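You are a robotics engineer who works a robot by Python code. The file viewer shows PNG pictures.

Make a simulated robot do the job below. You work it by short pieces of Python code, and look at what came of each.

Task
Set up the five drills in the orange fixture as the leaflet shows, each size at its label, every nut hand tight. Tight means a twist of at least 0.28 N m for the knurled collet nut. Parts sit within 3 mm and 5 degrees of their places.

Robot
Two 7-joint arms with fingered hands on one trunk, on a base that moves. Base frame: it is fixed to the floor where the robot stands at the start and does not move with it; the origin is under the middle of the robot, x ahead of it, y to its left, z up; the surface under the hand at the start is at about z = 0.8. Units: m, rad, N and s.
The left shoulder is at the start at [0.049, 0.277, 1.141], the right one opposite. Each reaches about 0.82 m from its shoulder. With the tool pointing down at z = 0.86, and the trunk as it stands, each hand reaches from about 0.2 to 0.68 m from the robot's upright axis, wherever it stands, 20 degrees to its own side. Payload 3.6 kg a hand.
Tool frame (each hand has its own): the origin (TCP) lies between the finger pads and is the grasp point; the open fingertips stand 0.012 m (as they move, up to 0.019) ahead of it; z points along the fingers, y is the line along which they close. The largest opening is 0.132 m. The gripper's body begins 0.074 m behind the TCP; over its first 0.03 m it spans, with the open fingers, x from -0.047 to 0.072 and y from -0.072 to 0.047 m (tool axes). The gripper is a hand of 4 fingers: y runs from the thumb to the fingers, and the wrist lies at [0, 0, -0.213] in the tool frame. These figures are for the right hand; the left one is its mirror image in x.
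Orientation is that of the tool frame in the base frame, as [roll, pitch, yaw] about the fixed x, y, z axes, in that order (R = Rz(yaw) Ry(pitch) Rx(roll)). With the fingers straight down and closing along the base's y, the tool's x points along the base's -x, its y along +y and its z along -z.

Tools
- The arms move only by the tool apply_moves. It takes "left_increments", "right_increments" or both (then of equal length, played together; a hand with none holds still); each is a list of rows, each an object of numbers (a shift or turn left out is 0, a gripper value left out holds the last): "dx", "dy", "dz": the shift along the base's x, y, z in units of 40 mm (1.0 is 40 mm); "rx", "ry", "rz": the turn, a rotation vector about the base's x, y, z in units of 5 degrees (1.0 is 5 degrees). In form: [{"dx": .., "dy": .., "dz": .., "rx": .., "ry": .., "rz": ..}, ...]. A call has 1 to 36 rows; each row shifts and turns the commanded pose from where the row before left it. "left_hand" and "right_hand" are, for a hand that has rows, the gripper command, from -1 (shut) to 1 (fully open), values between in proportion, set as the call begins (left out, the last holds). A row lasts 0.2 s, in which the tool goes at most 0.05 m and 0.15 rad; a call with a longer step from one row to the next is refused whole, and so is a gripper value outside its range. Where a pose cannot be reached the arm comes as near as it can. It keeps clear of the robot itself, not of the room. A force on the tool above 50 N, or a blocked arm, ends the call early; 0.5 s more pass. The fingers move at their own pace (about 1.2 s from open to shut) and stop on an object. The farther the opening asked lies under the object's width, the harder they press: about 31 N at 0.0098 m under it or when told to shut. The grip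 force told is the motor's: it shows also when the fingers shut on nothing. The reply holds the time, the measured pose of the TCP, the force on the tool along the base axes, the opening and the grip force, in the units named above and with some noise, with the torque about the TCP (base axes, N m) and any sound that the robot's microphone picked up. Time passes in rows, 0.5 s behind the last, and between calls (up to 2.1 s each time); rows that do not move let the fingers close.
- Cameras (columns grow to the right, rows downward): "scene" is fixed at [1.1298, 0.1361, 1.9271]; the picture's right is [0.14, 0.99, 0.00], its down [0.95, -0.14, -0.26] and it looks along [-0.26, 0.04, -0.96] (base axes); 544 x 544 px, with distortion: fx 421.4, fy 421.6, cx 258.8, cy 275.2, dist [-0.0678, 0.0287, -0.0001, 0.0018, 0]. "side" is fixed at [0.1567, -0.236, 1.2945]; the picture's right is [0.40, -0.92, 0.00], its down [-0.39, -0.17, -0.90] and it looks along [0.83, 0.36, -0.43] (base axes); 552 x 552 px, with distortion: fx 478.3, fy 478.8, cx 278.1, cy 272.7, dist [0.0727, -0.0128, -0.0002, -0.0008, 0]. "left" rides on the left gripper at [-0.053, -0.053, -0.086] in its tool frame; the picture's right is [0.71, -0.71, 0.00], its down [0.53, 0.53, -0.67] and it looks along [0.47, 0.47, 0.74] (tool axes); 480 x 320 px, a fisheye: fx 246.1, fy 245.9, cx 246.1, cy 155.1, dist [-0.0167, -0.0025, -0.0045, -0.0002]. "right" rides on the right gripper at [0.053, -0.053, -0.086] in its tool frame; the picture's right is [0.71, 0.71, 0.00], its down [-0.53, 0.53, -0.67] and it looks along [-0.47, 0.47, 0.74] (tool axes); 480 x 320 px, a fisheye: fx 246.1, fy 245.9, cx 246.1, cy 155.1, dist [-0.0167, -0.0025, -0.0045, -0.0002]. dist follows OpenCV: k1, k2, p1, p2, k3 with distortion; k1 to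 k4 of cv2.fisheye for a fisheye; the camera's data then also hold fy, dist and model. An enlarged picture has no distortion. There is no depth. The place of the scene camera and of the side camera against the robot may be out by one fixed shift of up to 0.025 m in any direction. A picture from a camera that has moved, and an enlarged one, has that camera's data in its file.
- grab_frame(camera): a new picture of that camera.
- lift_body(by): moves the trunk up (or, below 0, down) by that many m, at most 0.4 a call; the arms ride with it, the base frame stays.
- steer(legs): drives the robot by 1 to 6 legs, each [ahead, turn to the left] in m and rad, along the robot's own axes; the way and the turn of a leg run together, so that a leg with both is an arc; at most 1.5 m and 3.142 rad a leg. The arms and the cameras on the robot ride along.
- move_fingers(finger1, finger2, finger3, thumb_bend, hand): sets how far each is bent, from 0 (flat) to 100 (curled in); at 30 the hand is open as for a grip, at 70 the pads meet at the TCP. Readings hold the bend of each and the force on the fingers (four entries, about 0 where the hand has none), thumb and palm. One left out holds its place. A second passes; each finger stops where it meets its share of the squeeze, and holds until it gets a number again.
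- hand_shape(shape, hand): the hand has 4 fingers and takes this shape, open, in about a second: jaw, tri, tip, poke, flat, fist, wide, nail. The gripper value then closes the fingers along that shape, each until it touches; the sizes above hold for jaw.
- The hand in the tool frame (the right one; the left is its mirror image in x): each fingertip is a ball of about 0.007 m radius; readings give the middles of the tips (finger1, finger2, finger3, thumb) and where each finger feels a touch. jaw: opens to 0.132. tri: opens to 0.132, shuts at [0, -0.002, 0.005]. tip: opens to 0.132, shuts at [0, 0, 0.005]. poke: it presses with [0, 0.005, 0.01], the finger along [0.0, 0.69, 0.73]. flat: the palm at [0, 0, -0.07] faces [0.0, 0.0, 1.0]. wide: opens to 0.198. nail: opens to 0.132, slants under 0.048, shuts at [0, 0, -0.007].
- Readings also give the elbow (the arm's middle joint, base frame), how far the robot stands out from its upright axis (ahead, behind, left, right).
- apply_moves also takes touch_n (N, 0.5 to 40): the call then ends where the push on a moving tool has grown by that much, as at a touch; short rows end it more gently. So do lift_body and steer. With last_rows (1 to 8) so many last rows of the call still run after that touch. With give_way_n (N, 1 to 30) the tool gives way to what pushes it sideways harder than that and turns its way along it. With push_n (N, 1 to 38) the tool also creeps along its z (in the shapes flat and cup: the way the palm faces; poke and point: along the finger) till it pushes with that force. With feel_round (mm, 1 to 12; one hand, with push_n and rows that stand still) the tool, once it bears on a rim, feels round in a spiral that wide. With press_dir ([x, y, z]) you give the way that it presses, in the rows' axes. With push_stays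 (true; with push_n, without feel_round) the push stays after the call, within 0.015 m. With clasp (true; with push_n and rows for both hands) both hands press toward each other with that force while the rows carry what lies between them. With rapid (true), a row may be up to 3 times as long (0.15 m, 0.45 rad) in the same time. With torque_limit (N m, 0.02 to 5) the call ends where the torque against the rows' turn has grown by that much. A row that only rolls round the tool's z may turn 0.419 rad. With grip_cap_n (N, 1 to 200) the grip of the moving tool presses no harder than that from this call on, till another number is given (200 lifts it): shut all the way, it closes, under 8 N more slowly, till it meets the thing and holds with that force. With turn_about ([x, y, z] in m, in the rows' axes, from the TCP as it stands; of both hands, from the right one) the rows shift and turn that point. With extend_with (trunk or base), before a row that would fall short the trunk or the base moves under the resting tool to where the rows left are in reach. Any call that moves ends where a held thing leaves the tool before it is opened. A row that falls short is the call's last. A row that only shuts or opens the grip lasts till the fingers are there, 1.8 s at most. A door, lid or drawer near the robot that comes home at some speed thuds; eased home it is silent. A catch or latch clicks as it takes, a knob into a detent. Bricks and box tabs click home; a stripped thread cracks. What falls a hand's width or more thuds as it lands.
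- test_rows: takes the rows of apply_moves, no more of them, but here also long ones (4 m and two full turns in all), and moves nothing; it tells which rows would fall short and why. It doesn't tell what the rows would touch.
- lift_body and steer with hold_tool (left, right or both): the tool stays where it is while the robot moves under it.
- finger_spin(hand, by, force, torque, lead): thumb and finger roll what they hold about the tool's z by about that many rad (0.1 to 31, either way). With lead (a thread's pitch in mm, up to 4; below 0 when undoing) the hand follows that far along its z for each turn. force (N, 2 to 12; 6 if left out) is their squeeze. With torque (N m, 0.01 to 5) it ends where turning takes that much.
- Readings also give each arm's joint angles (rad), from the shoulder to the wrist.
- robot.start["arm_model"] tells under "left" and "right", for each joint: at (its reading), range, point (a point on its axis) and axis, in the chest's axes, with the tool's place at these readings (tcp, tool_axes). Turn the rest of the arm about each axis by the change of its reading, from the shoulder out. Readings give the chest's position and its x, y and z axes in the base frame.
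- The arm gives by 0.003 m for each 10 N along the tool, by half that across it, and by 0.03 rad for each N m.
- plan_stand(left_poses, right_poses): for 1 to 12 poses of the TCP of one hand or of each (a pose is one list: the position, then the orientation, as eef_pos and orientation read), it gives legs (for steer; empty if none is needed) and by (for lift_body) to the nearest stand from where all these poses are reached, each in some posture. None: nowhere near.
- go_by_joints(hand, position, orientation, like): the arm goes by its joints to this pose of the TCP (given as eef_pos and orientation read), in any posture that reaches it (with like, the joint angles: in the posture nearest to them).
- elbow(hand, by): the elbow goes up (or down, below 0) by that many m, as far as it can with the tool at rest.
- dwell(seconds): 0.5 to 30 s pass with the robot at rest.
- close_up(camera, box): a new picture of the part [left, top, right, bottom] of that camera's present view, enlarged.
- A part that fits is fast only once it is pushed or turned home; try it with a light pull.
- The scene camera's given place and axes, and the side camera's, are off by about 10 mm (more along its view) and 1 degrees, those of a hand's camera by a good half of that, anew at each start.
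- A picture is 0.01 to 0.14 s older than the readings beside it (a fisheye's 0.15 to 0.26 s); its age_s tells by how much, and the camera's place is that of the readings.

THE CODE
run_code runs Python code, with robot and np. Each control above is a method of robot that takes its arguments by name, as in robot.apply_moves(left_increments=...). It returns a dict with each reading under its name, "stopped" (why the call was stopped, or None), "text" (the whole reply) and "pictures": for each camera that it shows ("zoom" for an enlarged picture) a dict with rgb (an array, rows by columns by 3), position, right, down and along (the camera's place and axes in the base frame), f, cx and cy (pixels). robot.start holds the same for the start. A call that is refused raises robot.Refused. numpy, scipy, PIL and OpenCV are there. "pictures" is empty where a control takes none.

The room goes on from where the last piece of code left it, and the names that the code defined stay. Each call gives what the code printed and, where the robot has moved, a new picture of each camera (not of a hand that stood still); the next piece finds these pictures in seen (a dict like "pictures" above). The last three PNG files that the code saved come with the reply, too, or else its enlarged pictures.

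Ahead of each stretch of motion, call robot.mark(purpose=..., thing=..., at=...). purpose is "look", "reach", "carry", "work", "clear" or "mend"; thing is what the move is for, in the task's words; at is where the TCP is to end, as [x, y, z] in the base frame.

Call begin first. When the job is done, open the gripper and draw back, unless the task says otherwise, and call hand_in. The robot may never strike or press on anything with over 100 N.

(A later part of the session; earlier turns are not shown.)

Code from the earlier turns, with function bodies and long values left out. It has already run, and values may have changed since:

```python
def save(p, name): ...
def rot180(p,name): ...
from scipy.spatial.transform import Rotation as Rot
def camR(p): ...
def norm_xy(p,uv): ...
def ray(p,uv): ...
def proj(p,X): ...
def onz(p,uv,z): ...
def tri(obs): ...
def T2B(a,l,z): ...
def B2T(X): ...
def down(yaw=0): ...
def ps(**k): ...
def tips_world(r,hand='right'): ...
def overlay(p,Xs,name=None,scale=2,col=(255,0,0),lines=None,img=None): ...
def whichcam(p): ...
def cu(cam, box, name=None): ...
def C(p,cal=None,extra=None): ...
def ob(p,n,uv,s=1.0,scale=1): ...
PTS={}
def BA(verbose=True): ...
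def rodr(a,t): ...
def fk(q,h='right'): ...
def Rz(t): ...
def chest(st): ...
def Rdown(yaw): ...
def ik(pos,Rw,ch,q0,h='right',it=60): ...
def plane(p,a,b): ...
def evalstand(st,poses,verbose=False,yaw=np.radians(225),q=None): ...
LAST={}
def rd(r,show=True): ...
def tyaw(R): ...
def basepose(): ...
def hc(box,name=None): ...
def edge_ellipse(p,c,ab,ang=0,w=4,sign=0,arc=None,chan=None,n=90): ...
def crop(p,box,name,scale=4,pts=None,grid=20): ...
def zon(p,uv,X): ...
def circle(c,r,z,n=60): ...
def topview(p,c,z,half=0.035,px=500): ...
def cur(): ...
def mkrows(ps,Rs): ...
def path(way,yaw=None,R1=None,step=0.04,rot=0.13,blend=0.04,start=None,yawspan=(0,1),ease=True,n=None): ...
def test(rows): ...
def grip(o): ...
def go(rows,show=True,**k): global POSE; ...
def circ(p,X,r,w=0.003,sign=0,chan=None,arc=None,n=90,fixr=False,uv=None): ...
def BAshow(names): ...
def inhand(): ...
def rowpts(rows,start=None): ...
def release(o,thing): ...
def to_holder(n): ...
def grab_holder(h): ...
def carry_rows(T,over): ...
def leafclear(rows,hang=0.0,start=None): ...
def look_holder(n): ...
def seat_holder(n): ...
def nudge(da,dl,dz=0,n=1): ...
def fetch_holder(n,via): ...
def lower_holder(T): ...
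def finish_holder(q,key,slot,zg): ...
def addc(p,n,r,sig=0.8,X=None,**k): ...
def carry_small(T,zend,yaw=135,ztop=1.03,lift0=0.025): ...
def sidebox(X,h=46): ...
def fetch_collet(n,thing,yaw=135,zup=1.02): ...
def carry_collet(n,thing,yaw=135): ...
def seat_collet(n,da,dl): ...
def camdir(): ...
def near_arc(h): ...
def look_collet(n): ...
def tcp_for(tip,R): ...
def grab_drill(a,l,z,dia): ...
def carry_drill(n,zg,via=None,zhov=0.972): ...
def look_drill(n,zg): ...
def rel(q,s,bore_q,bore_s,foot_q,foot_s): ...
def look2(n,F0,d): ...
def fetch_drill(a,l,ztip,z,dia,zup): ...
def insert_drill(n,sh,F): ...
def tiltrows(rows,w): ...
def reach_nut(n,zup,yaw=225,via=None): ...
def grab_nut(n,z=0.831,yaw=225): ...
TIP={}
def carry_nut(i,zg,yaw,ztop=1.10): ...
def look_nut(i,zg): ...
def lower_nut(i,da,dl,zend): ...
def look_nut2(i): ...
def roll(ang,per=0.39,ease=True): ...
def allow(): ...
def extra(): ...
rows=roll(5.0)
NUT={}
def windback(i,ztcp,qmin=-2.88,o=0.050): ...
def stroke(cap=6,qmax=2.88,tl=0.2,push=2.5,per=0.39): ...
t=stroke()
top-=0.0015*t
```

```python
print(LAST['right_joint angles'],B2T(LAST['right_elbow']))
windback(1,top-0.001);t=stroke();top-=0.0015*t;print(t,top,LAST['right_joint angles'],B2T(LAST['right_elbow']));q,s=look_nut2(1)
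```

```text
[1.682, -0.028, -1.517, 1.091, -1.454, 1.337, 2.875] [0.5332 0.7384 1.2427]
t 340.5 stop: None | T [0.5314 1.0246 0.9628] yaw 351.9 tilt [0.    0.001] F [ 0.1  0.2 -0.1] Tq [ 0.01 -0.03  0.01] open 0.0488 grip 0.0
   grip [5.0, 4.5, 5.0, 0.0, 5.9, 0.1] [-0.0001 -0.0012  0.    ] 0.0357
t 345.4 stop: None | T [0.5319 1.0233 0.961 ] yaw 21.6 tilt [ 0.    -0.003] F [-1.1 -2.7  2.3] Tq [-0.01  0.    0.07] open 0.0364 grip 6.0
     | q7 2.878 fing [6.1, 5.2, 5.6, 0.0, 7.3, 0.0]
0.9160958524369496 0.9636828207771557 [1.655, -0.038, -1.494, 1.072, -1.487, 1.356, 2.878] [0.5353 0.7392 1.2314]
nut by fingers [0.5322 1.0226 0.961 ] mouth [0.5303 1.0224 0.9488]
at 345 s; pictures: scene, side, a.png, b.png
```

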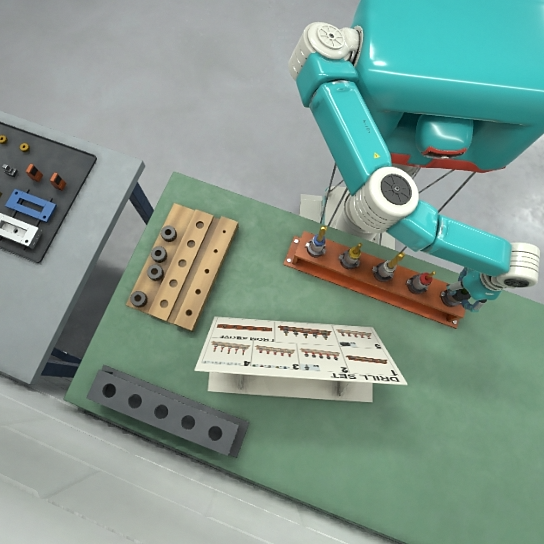

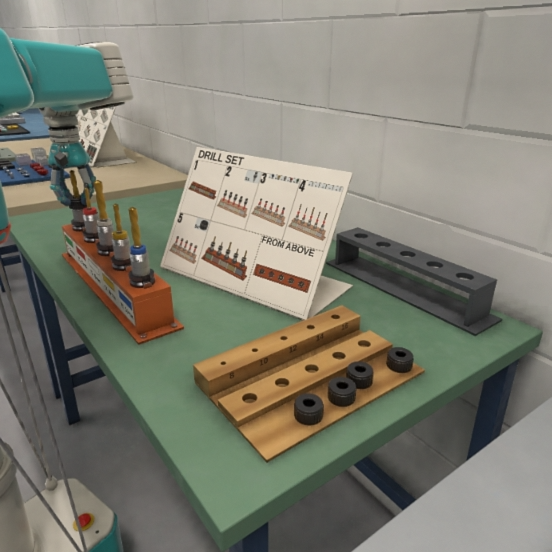

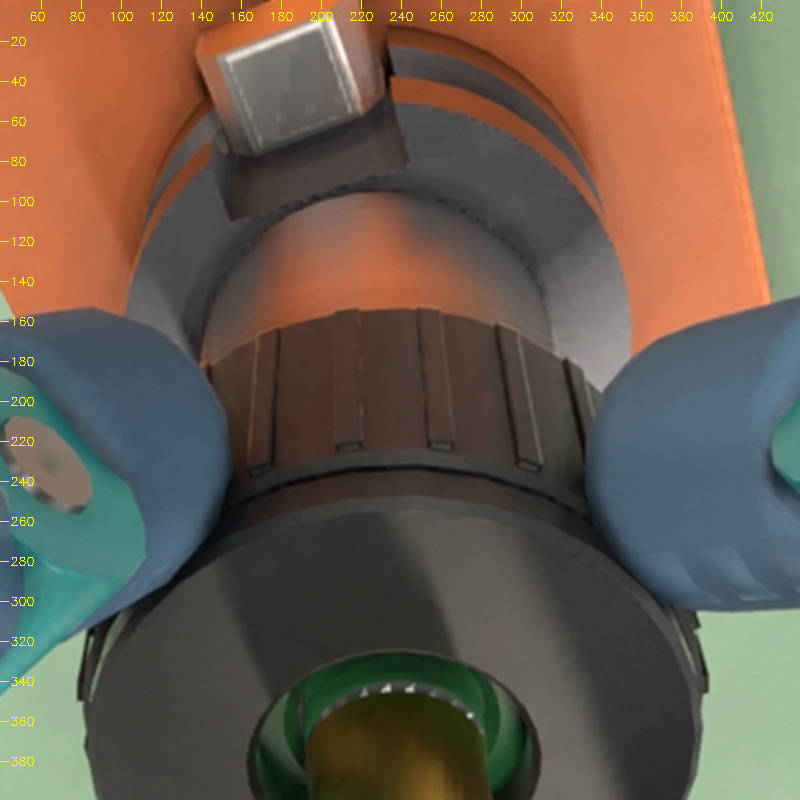

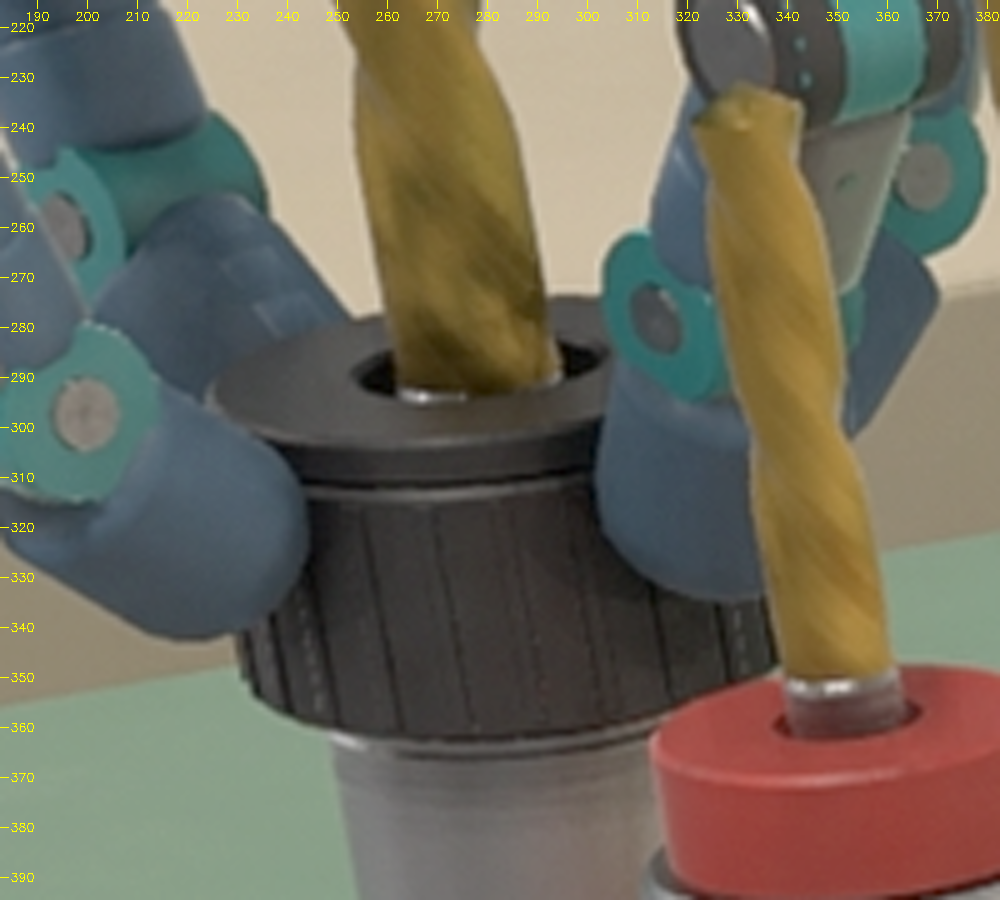

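```python
windback(1,top-0.001);t=stroke(per=0.3);top-=0.0015*t;print(t,top);q,s=look_nut2(1)
```

```text
t 350.2 stop: None | T [0.5302 1.0242 0.9632] yaw 351.8 tilt [ 0.002 -0.005] F [-0.1  0.3 -0.2] Tq [-0.    0.01  0.  ] open 0.0493 grip 0.1
   grip [3.7, 3.8, 4.3, 0.0, 5.3, 0.1] [-0.0017 -0.0001  0.    ] 0.0358
t 354.7 stop: stopped in row 15 (right hand): the torque grew by the amount asked; the commanded pose is now the measured one | T [0.5303 1.0223 0.962 ] yaw 137.6 tilt [-0.003 -0.006] F [-0.3 -1.3  2.9] Tq [ 0.01  0.   -0.23] open 0.0364 grip 6.0
    stopped in row 15 (right hand): the torque grew by the amount asked; the commanded pose is now the measured one | q7 0.855 fing [7.3, 6.5, 5.3, 0.0, 7.1, 0.0]
0.5933296278465858 0.9627928263353859
nut by fingers [0.5306 1.0222 0.962 ] mouth [0.5303 1.0224 0.9488]
at 355 s; pictures: scene, right, side, a.png, b.png
```

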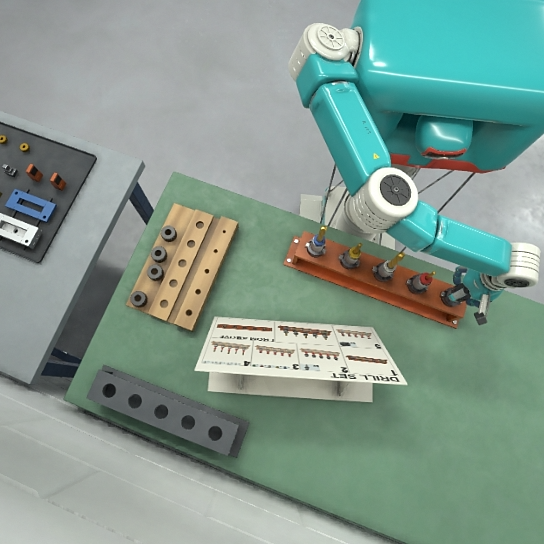

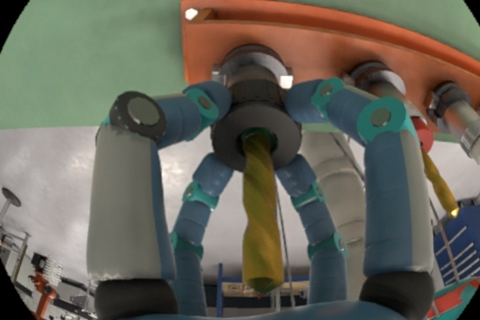

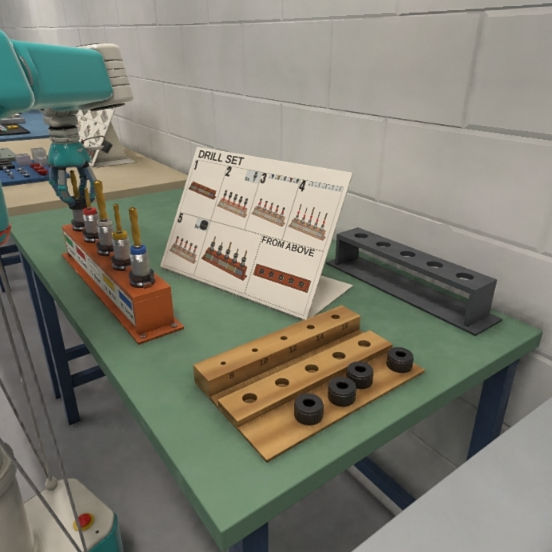

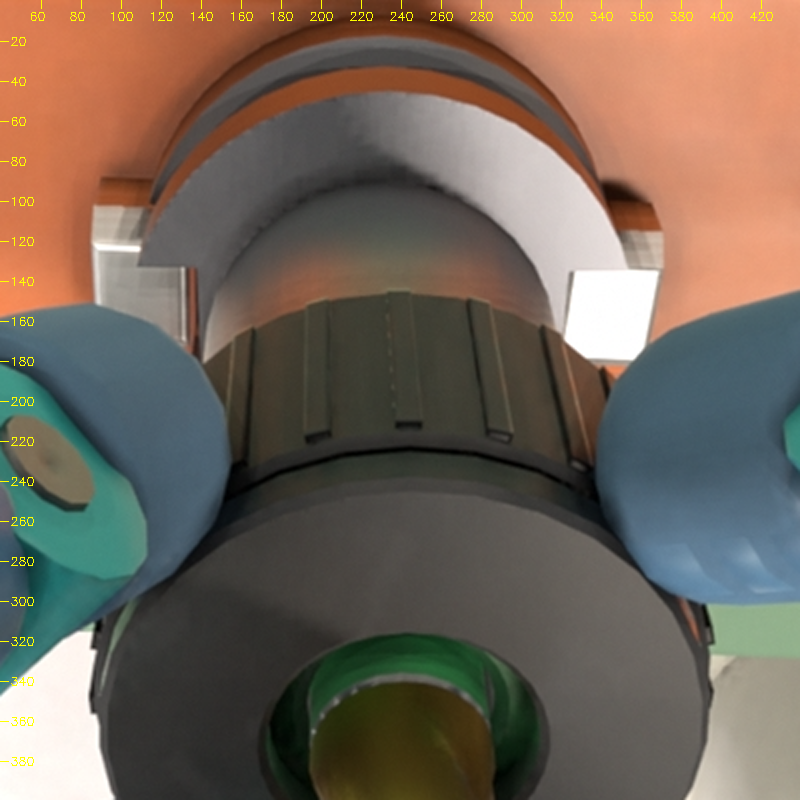

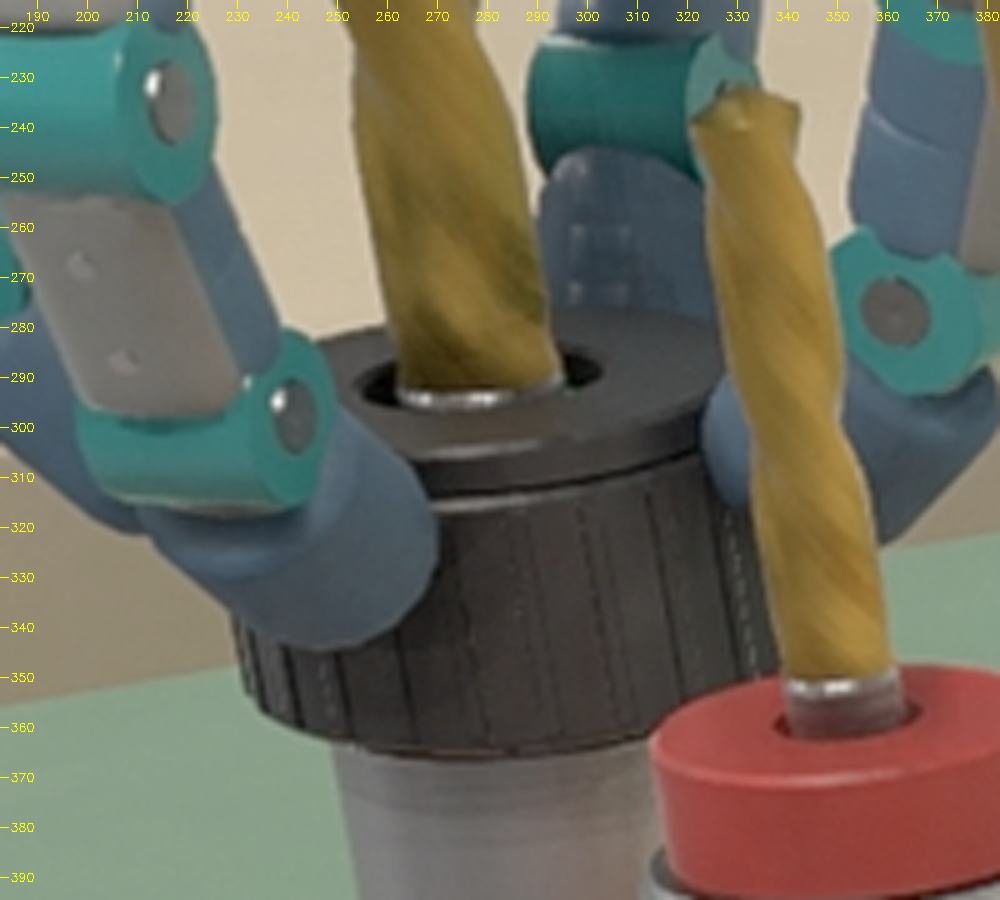

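```python
go([{}]*2,right_hand=-1,grip_cap_n=14);extra()
tq0=LAST['right_ft_torque'][2];y0=tyaw(cur()[1])
go(roll(0.45,0.018),torque_limit=float(0.34-tq0));extra();print('turned',y0-tyaw(cur()[1]));q,s=look_nut2(1)
```

```text
t 355.3 stop: None | T [0.5302 1.0225 0.9619] yaw 137.5 tilt [-0.002 -0.006] F [-1.4  0.2  1.9] Tq [-0.02 -0.   -0.22] open 0.0356 grip 13.6
     | q7 0.857 fing [13.6, 12.6, 11.3, 0.0, 13.8, 0.0]
t 361.8 stop: stopped in row 26 (right hand): the torque grew by the amount asked; the commanded pose is now the measured one | T [0.5313 1.0228 0.963 ] yaw 114.9 tilt [-0.004 -0.012] F [1.7 0.3 1.9] Tq [-0.06  0.02  0.35] open 0.0349 grip 14.1
    stopped in row 26 (right hand): the torque grew by the amount asked; the commanded pose is now the measured one | q7 1.248 fing [13.2, 12.1, 11.6, 0.0, 14.0, 0.0]
turned 22.63530254704162
nut by fingers [0.5316 1.0226 0.963 ] mouth [0.5303 1.0224 0.9488]
at 362 s; pictures: scene, right, side, a.png, b.png
```

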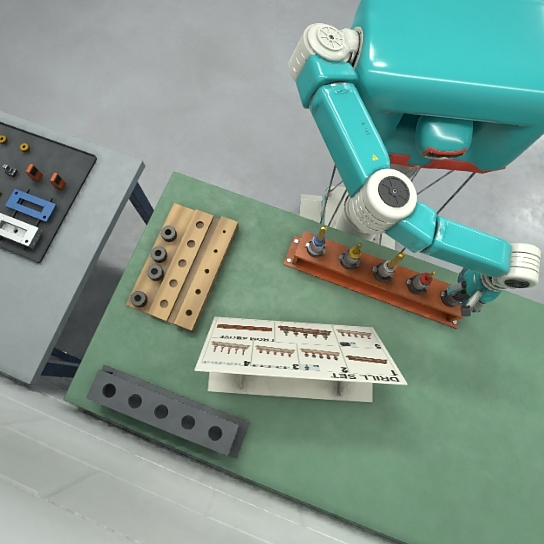

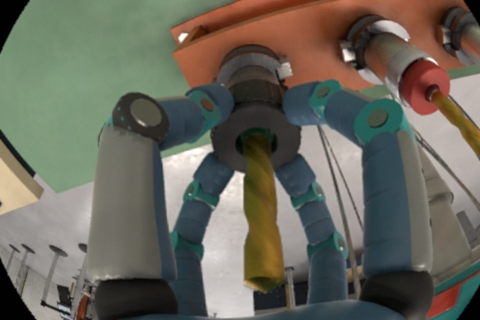

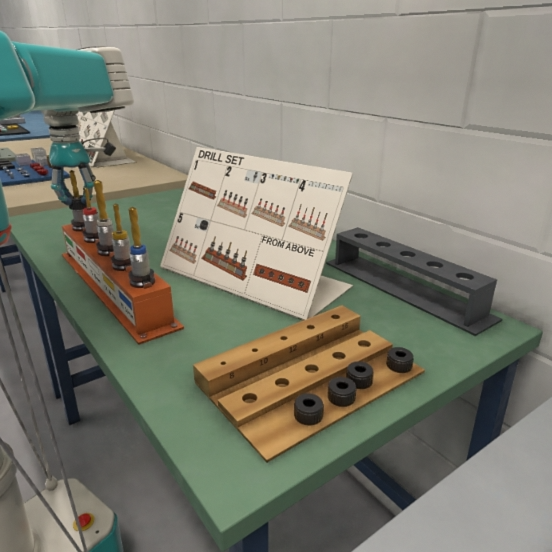

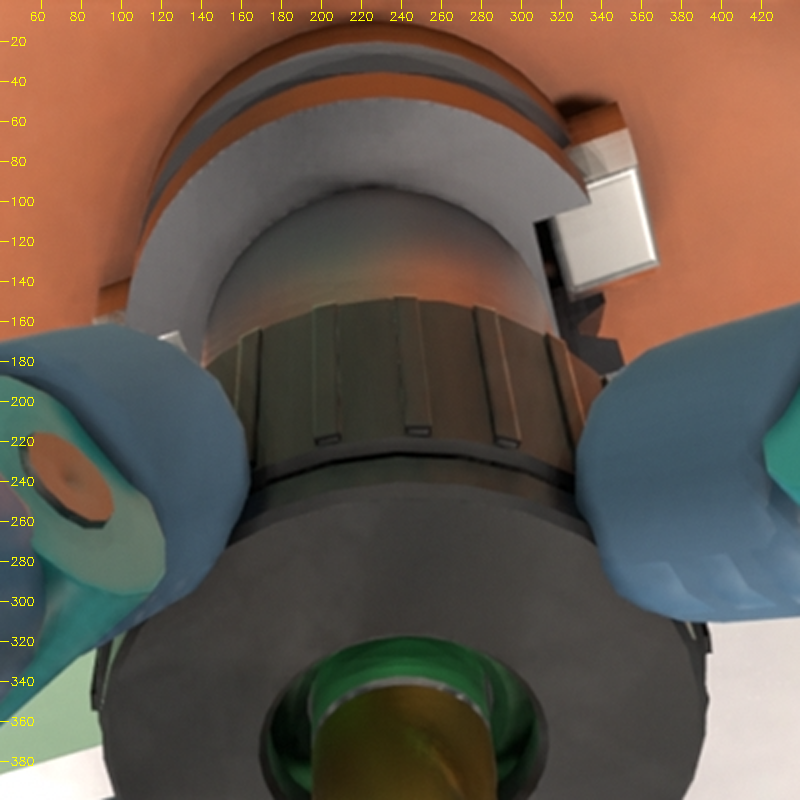

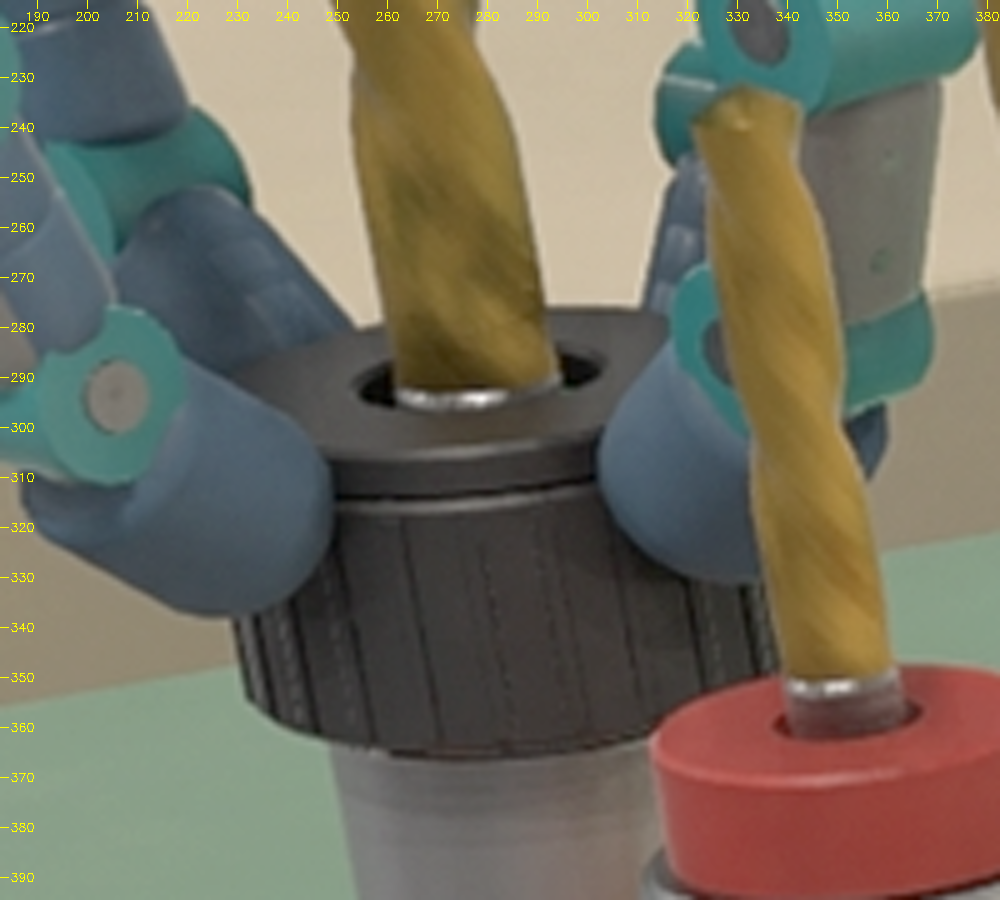

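```python
y0=tyaw(cur()[1])
go(roll(0.3,0.02),torque_limit=0.12);extra();print('turned',y0-tyaw(cur()[1]));q,s=look_nut2(1)
```

```text
t 362.8 stop: stopped in row 3 (right hand): the torque grew by the amount asked; the commanded pose is now the measured one | T [0.5313 1.0227 0.9633] yaw 114.1 tilt [-0.    -0.008] F [1.4 0.6 3. ] Tq [-0.01  0.06  0.3 ] open 0.0349 grip 13.7
    stopped in row 3 (right hand): the torque grew by the amount asked; the commanded pose is now the measured one | q7 1.264 fing [12.9, 12.0, 11.9, 0.0, 13.8, 0.0]
turned 0.7991508605348372
nut by fingers [0.5319 1.0231 0.9633] mouth [0.5303 1.0224 0.9488]
at 363 s; pictures: scene, side, a.png, b.png
```

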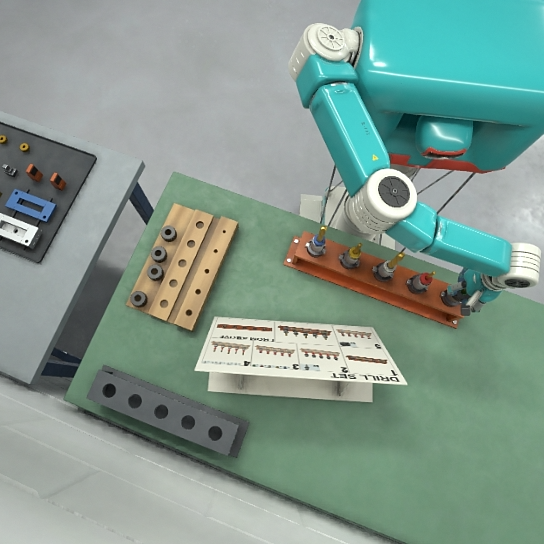

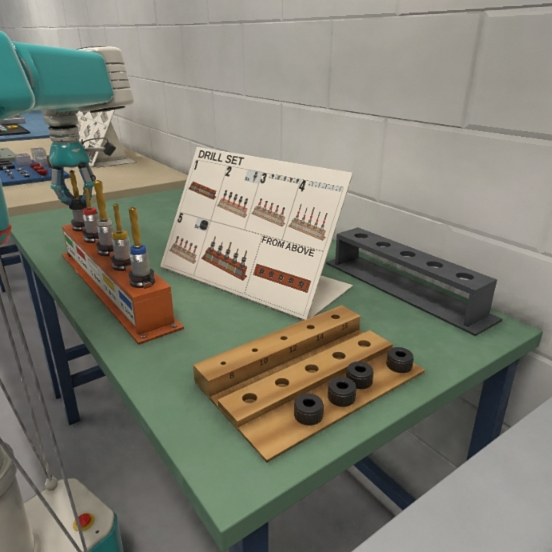

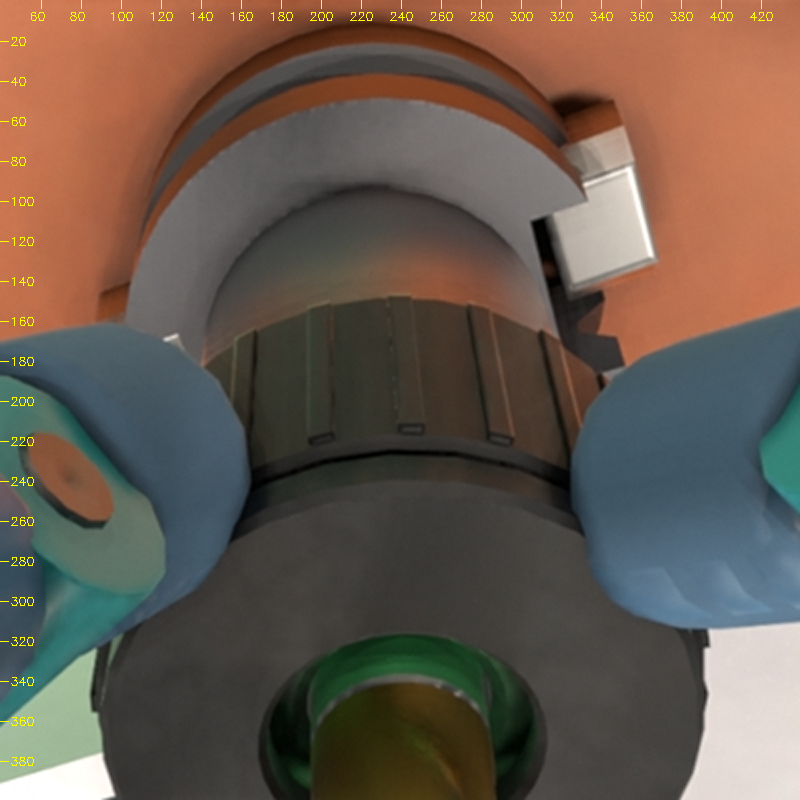

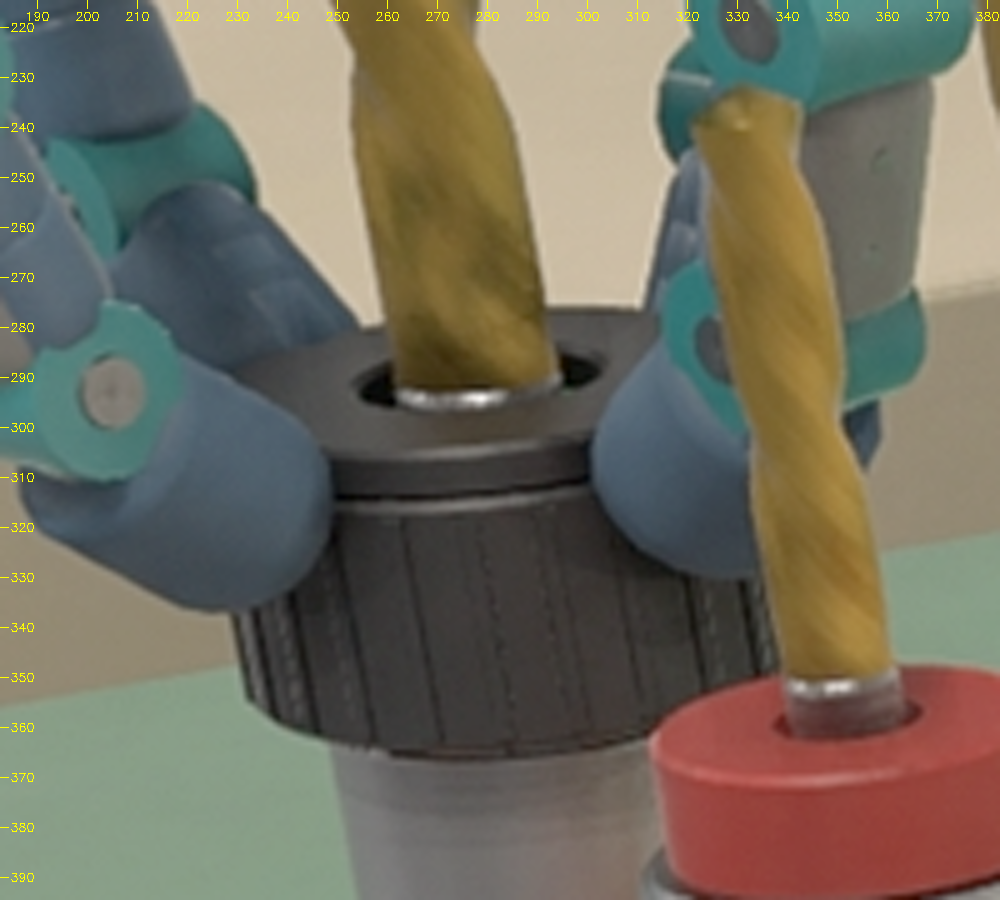

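```python
y0=tyaw(cur()[1])
go(roll(0.03,0.015)+[{}]);extra();print('turned',y0-tyaw(cur()[1]));q,s=look_nut2(1)
```

```text
t 363.9 stop: None | T [0.5311 1.0225 0.9633] yaw 112.5 tilt [-0.005 -0.012] F [2.6 1.9 2. ] Tq [-0.03  0.05  0.51] open 0.0346 grip 14.3
     | q7 1.292 fing [13.7, 11.6, 12.0, 0.1, 14.9, 0.0]
turned 1.6072718790146325
nut by fingers [0.5316 1.023  0.9633] mouth [0.5303 1.0224 0.9488]
at 364 s; pictures: scene, side, a.png, b.png
```

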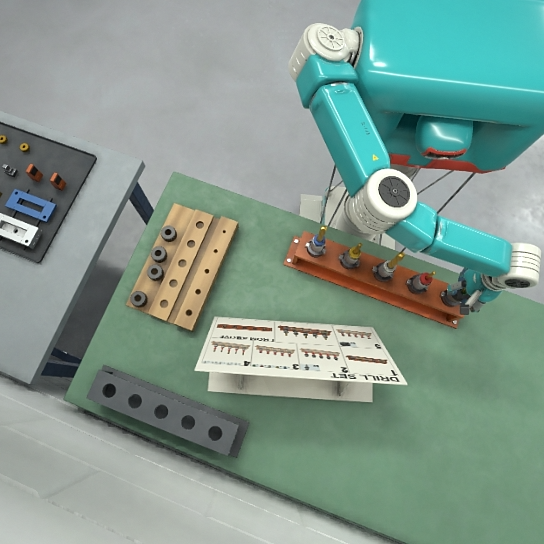

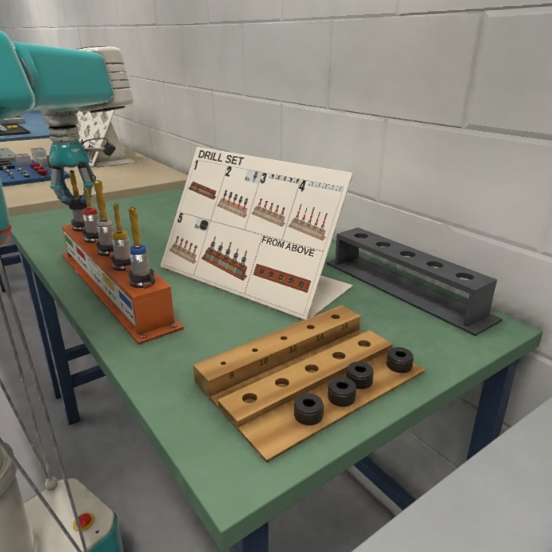

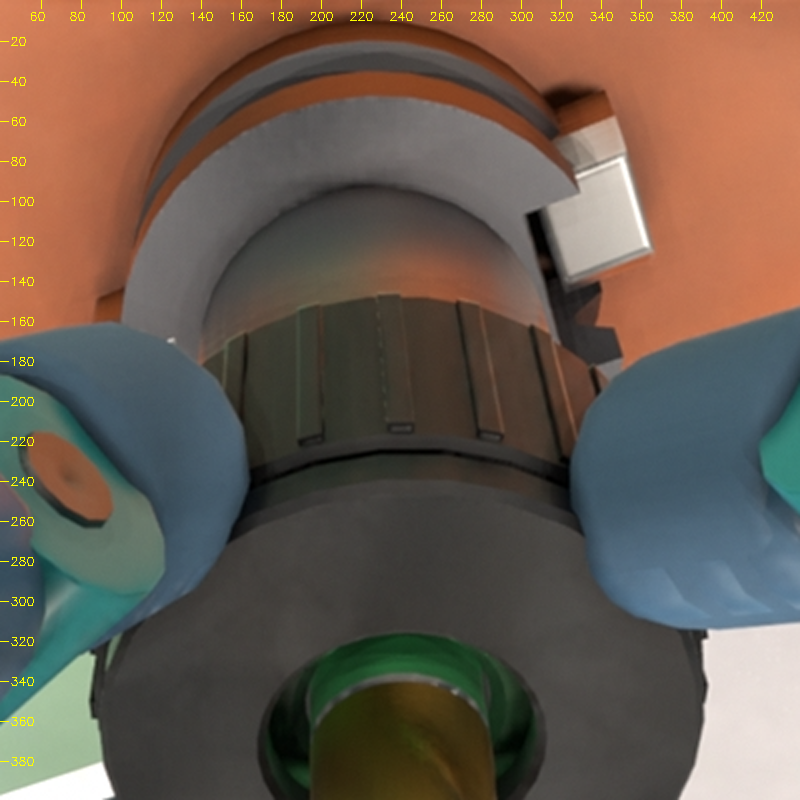

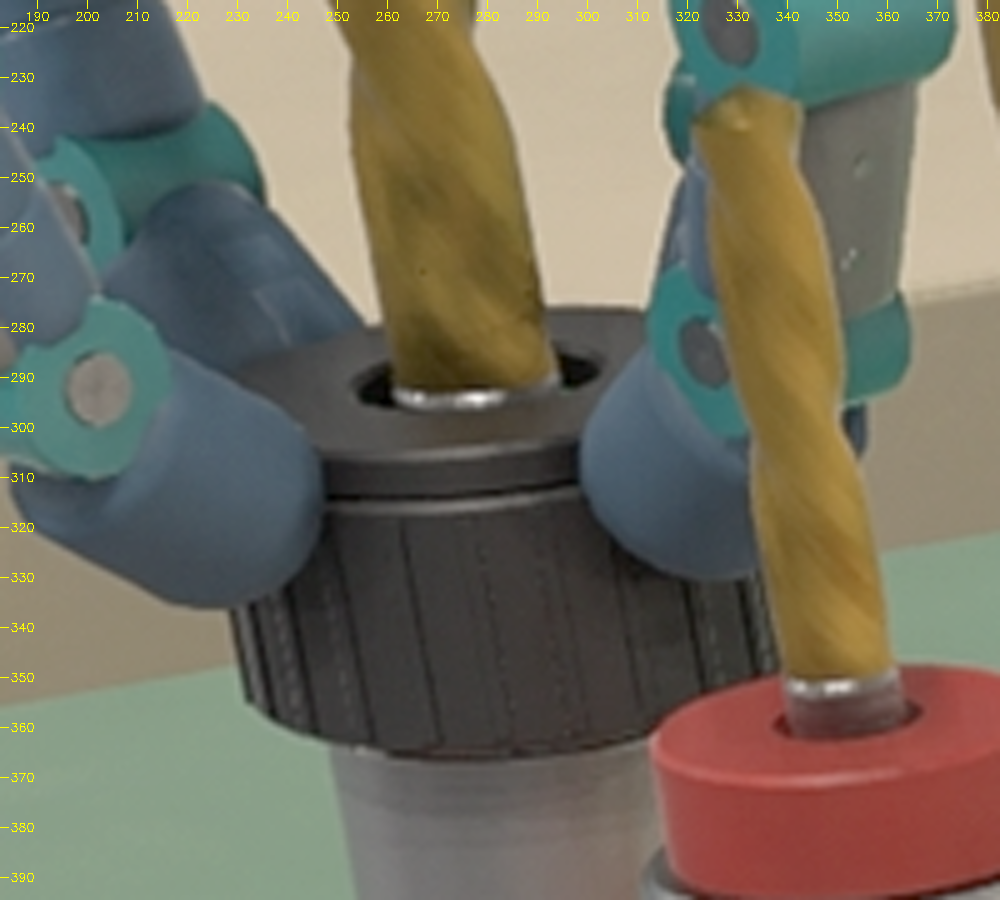

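```python
p,R=cur()
camp=p+R@np.array([0.053,-0.053,-0.086])
s=cu('side',sidebox(p+[0,0,0.06],46))
pts=[p,p+R@np.array([0,0,-0.07]),camp,TIP[1],TIP[2],TIP[3],TIP[4],TIP[5]]
print(proj(C(s),np.array(pts)))
s2=dict(s,rgb=np.clip(255*(s['rgb']/255.)**0.6,0,255).astype(np.uint8))
overlay(C(s2),pts,'a.png')
print(s['rgb'].shape)
```

```text
(way, yaw=None, R1=None, step=0.04, rot=0.13, blend=0.04, start=None, yawspan=(0, 1), ease=True, n=None)
[[301.4676 428.9606]
 [269.2824 249.1012]
 [470.3774 196.8152]
 [270.6955 266.9628]
 [355.3418 370.7013]
 [423.6569 323.8264]
 [529.1964 465.0478]
 [630.0036 482.8734]]
(552, 552, 3)
at 364 s; pictures: a.png
```

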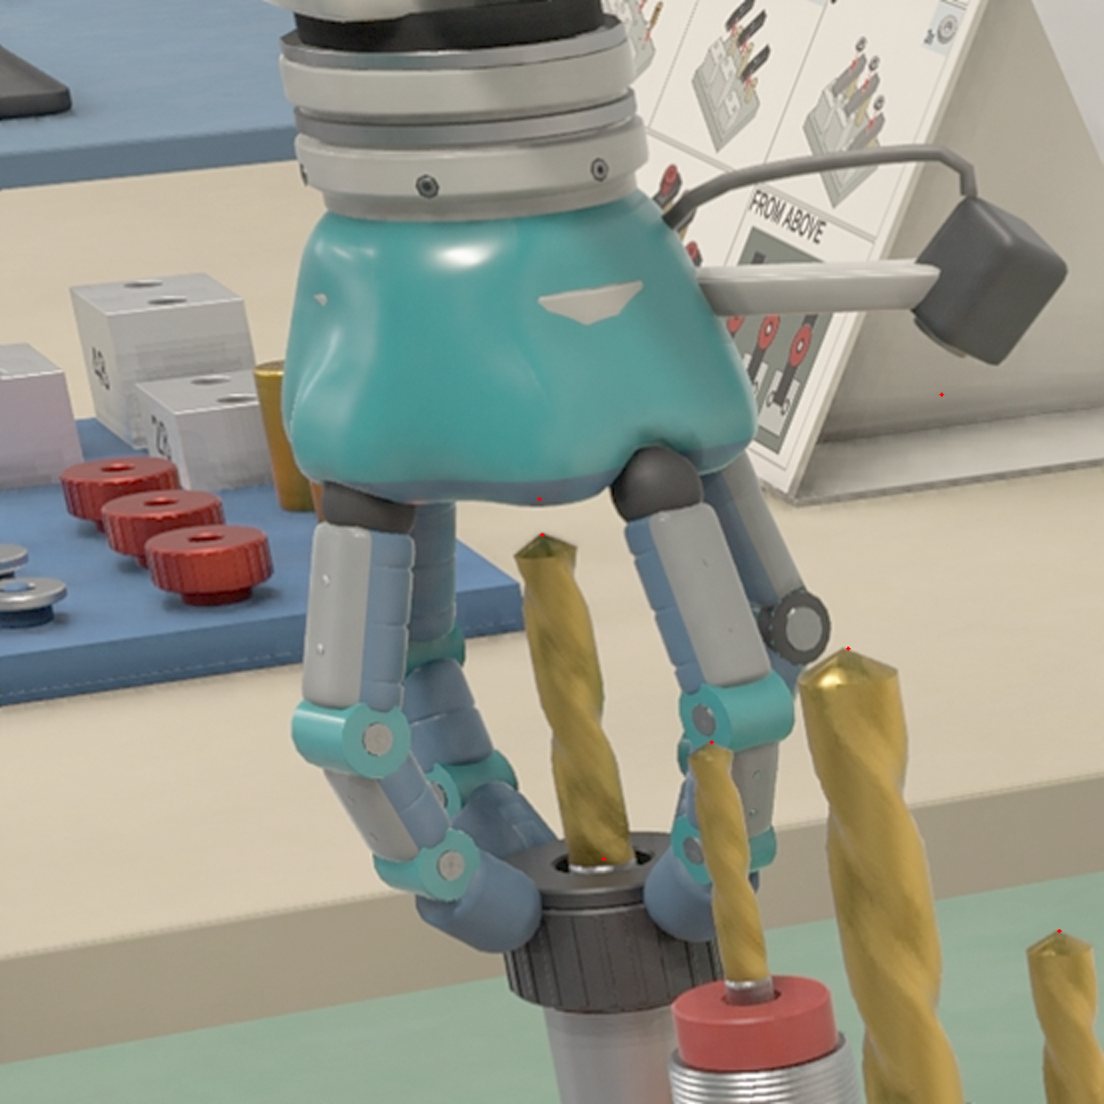

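```python
def drillclear(rows,o=0.054,hang=0.0,skip=(),start=None):
    p,R=start or cur();p=p.copy();m={i:9 for i in range(1,6)};r0=o/2+0.007
    V=[]
    for d in [(1,0),(0,1),(-1,0),(0,-1)]:
        for rr,z,rad in [(r0,0.005,0.008),(r0+0.011,-0.007,0.01),(r0+0.018,-0.03,0.011),(0.04,-0.055,0.011)]: V.append(((d[0]*rr,d[1]*rr,z),rad))
    V.append(((0.06,-0.06,-0.105),0.02))
    if hang: V.append(((0,0,hang-0.012),0.022))
    for r in rows:
        for k in range(4):
            p=p+0.01*np.array([r.get('dx',0),r.get('dy',0),r.get('dz',0)]);R=Rot.from_rotvec(np.radians(1.25)*np.array([r.get('rx',0),r.get('ry',0),r.get('rz',0)])).as_matrix()@R
            for v,rad in V:
                X=p+R@np.array(v)
                for i in m:
                    if i in skip: continue
                    T=TIP[i];dr=max(0,np.linalg.norm(X[:2]-T[:2])-0.008);dz=max(0,X[2]-T[2])
                    m[i]=min(m[i],np.hypot(dr,dz)-rad)
    return {i:round(float(v),3) for i,v in m.items()}
def plan_reach(n,zup,yaw=225,via=None,zend=0.86):
    cb=B2T(PTS[n]);c=B2T(cur()[0])
    rows=path([(c[0],c[1],zup)]+(via or [])+[(cb[0],cb[1],0.97),(cb[0],cb[1],zend)],yaw=yaw,blend=[0.025]+[0.06]*(len(via or []))+[0.05],yawspan=(0.1,0.8),rot=0.145)
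    test(rows+nudge(0,0,0.83-zend));print('leaf',leafclear(rows,0.012),'drills',drillclear(rows))
    return rows
rows=plan_reach('n2',1.08,via=[(0.565,0.62,1.085)])
print(len(rows))
```

```text
28 rows: every row is in reach
right fingertips at the last pose, as now bent (base frame): [[0.689, -0.066, 0.825], [0.672, -0.094, 0.825], [0.643, -0.077, 0.824], [0.66, -0.048, 0.824]]
leaf 0.158 drills {1: 0.017, 2: 0.029, 3: 0.027, 4: 0.054, 5: 0.037}
27
at 364 s; pictures: scene, side
```

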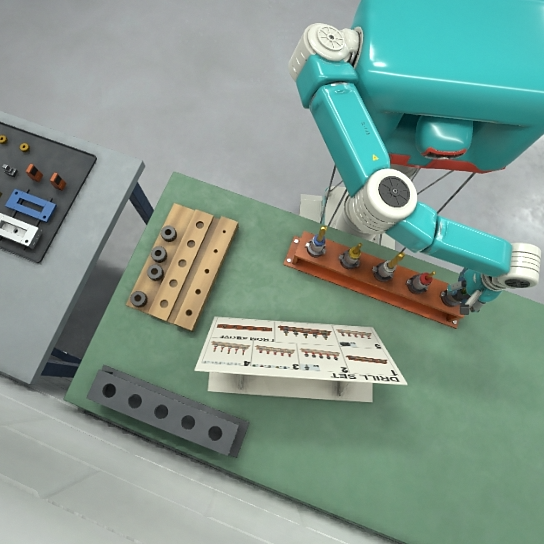

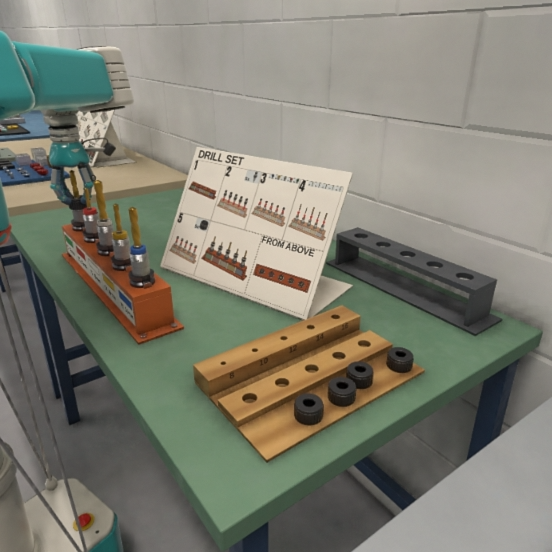

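```python
s=cu('side',[285,335,425,435]);s2=dict(s,rgb=np.clip(255*(s['rgb']/255.)**0.55,0,255).astype(np.uint8))
overlay(C(s2),[PTS['n%d'%i] for i in range(2,6)],'a.png')
for i in range(2,6):
    s=cu('side',sidebox(PTS['n%d'%i],46))
    u,Y,r,px=circ(s,PTS['n%d'%i],0.009,0.002,1);print(i,B2T(Y),r,len(px))
```

```text
2 [0.6139 0.2698 0.8312] 0.008874523025096266 90
3 [0.6787 0.2701 0.8312] 0.008855548342962736 89
4 [0.729  0.2827 0.8312] 0.008852611180776784 90
5 [0.8117 0.2725 0.8312] 0.008834388862176997 89
at 364 s; pictures: a.png
```

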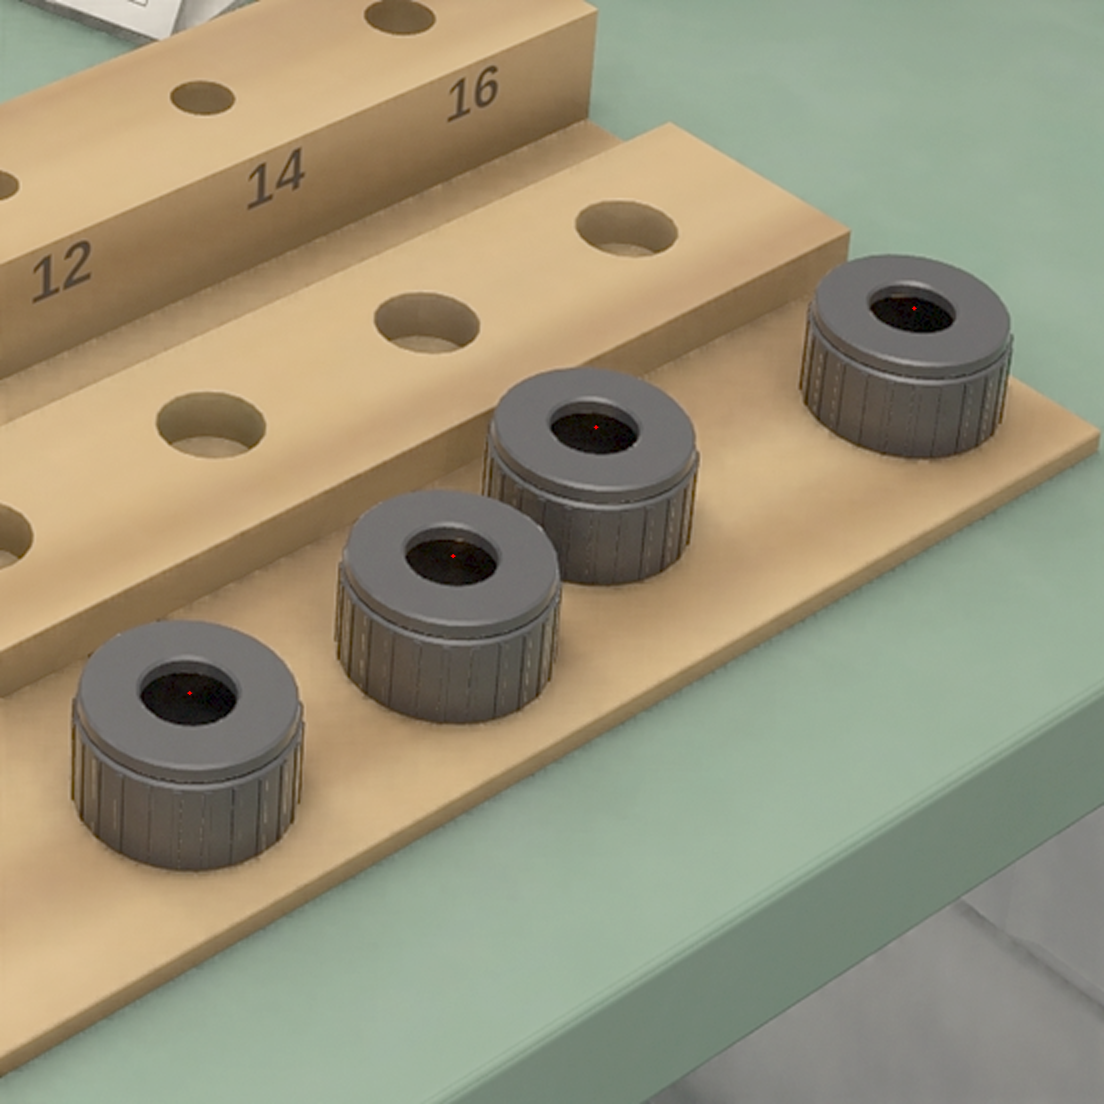

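```python
release(0.054,'collet nut on T1')
rows=plan_reach('n2',1.08,via=[(0.565,0.62,1.085)])
cb=B2T(PTS['n2']);robot.mark(purpose='reach',thing='collet nut',at=list(T2B(cb[0],cb[1],0.831)))
go(rows)
print(LAST['right_finger forces'])
zg=grab_nut('n2',0.831);print(zg)
s=cu('side',sidebox(PTS['m1']+[0,0,0.01],46));u=proj(C(s),PTS['m1'])[0].astype(int)
s2=dict(s,rgb=np.clip(255*(s['rgb']/255.)**0.6,0,255).astype(np.uint8));crop(s2,(u[0]-100,u[1]-110,u[0]+100,u[1]+70),'b.png',5,grid=10)
print(circ(s,np.r_[PTS['m1'][:2],0.9625],0.009,0.002,1,arc=lambda d: not 40<d<110)[1:3])
```

```text
t 365.8 stop: None | T [0.5302 1.0223 0.9618] yaw 112.4 tilt [-0.006 -0.012] F [-0.6  0.1  0. ] Tq [-0.02 -0.04 -0.02] open 0.0538 grip 0.1
28 rows: every row is in reach
right fingertips at the last pose, as now bent (base frame): [[0.699, -0.062, 0.825], [0.676, -0.103, 0.824], [0.635, -0.079, 0.826], [0.659, -0.038, 0.826]]
leaf 0.158 drills {1: 0.018, 2: 0.029, 3: 0.027, 4: 0.054, 5: 0.037}
t 371.6 stop: None | T [0.6133 0.2706 0.8623] yaw 224.1 tilt [-0.008  0.007] F [-0.2 -0.6 -0.4] Tq [-0.02 -0.02 -0.03] open 0.0534 grip 0.1
[0.0, 0.0, 0.0, 0.0, 0.0, 0.1]
t 373.3 stop: None | T [0.6127 0.2693 0.8321] yaw 225.2 tilt [0.003 0.   ] F [-1.  -0.9 -0.4] Tq [-0.02  0.03 -0.01] open 0.0534 grip 0.0
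t 374.8 stop: None | T [0.6126 0.2692 0.8326] yaw 225.2 tilt [0.003 0.   ] F [-0.2 -0.2  1. ] Tq [-0.04 -0.   -0.02] open 0.0359 grip 14.1
[10.8, 11.9, 11.3, 0.0, 12.1, 0.1] [ 0.0009 -0.0002  0.    ] [[0.0216, 0.0009, 0.0056], [-0.0005, 0.0186, 0.0062], [-0.0192, -0.0008, 0.0057], [0.0003, -0.0208, 0.0065]]
0.8326
(array([0.9698, 0.6242, 0.9625]), np.float64(0.0088237342297113))
at 375 s; pictures: scene, right, side, b.png
```

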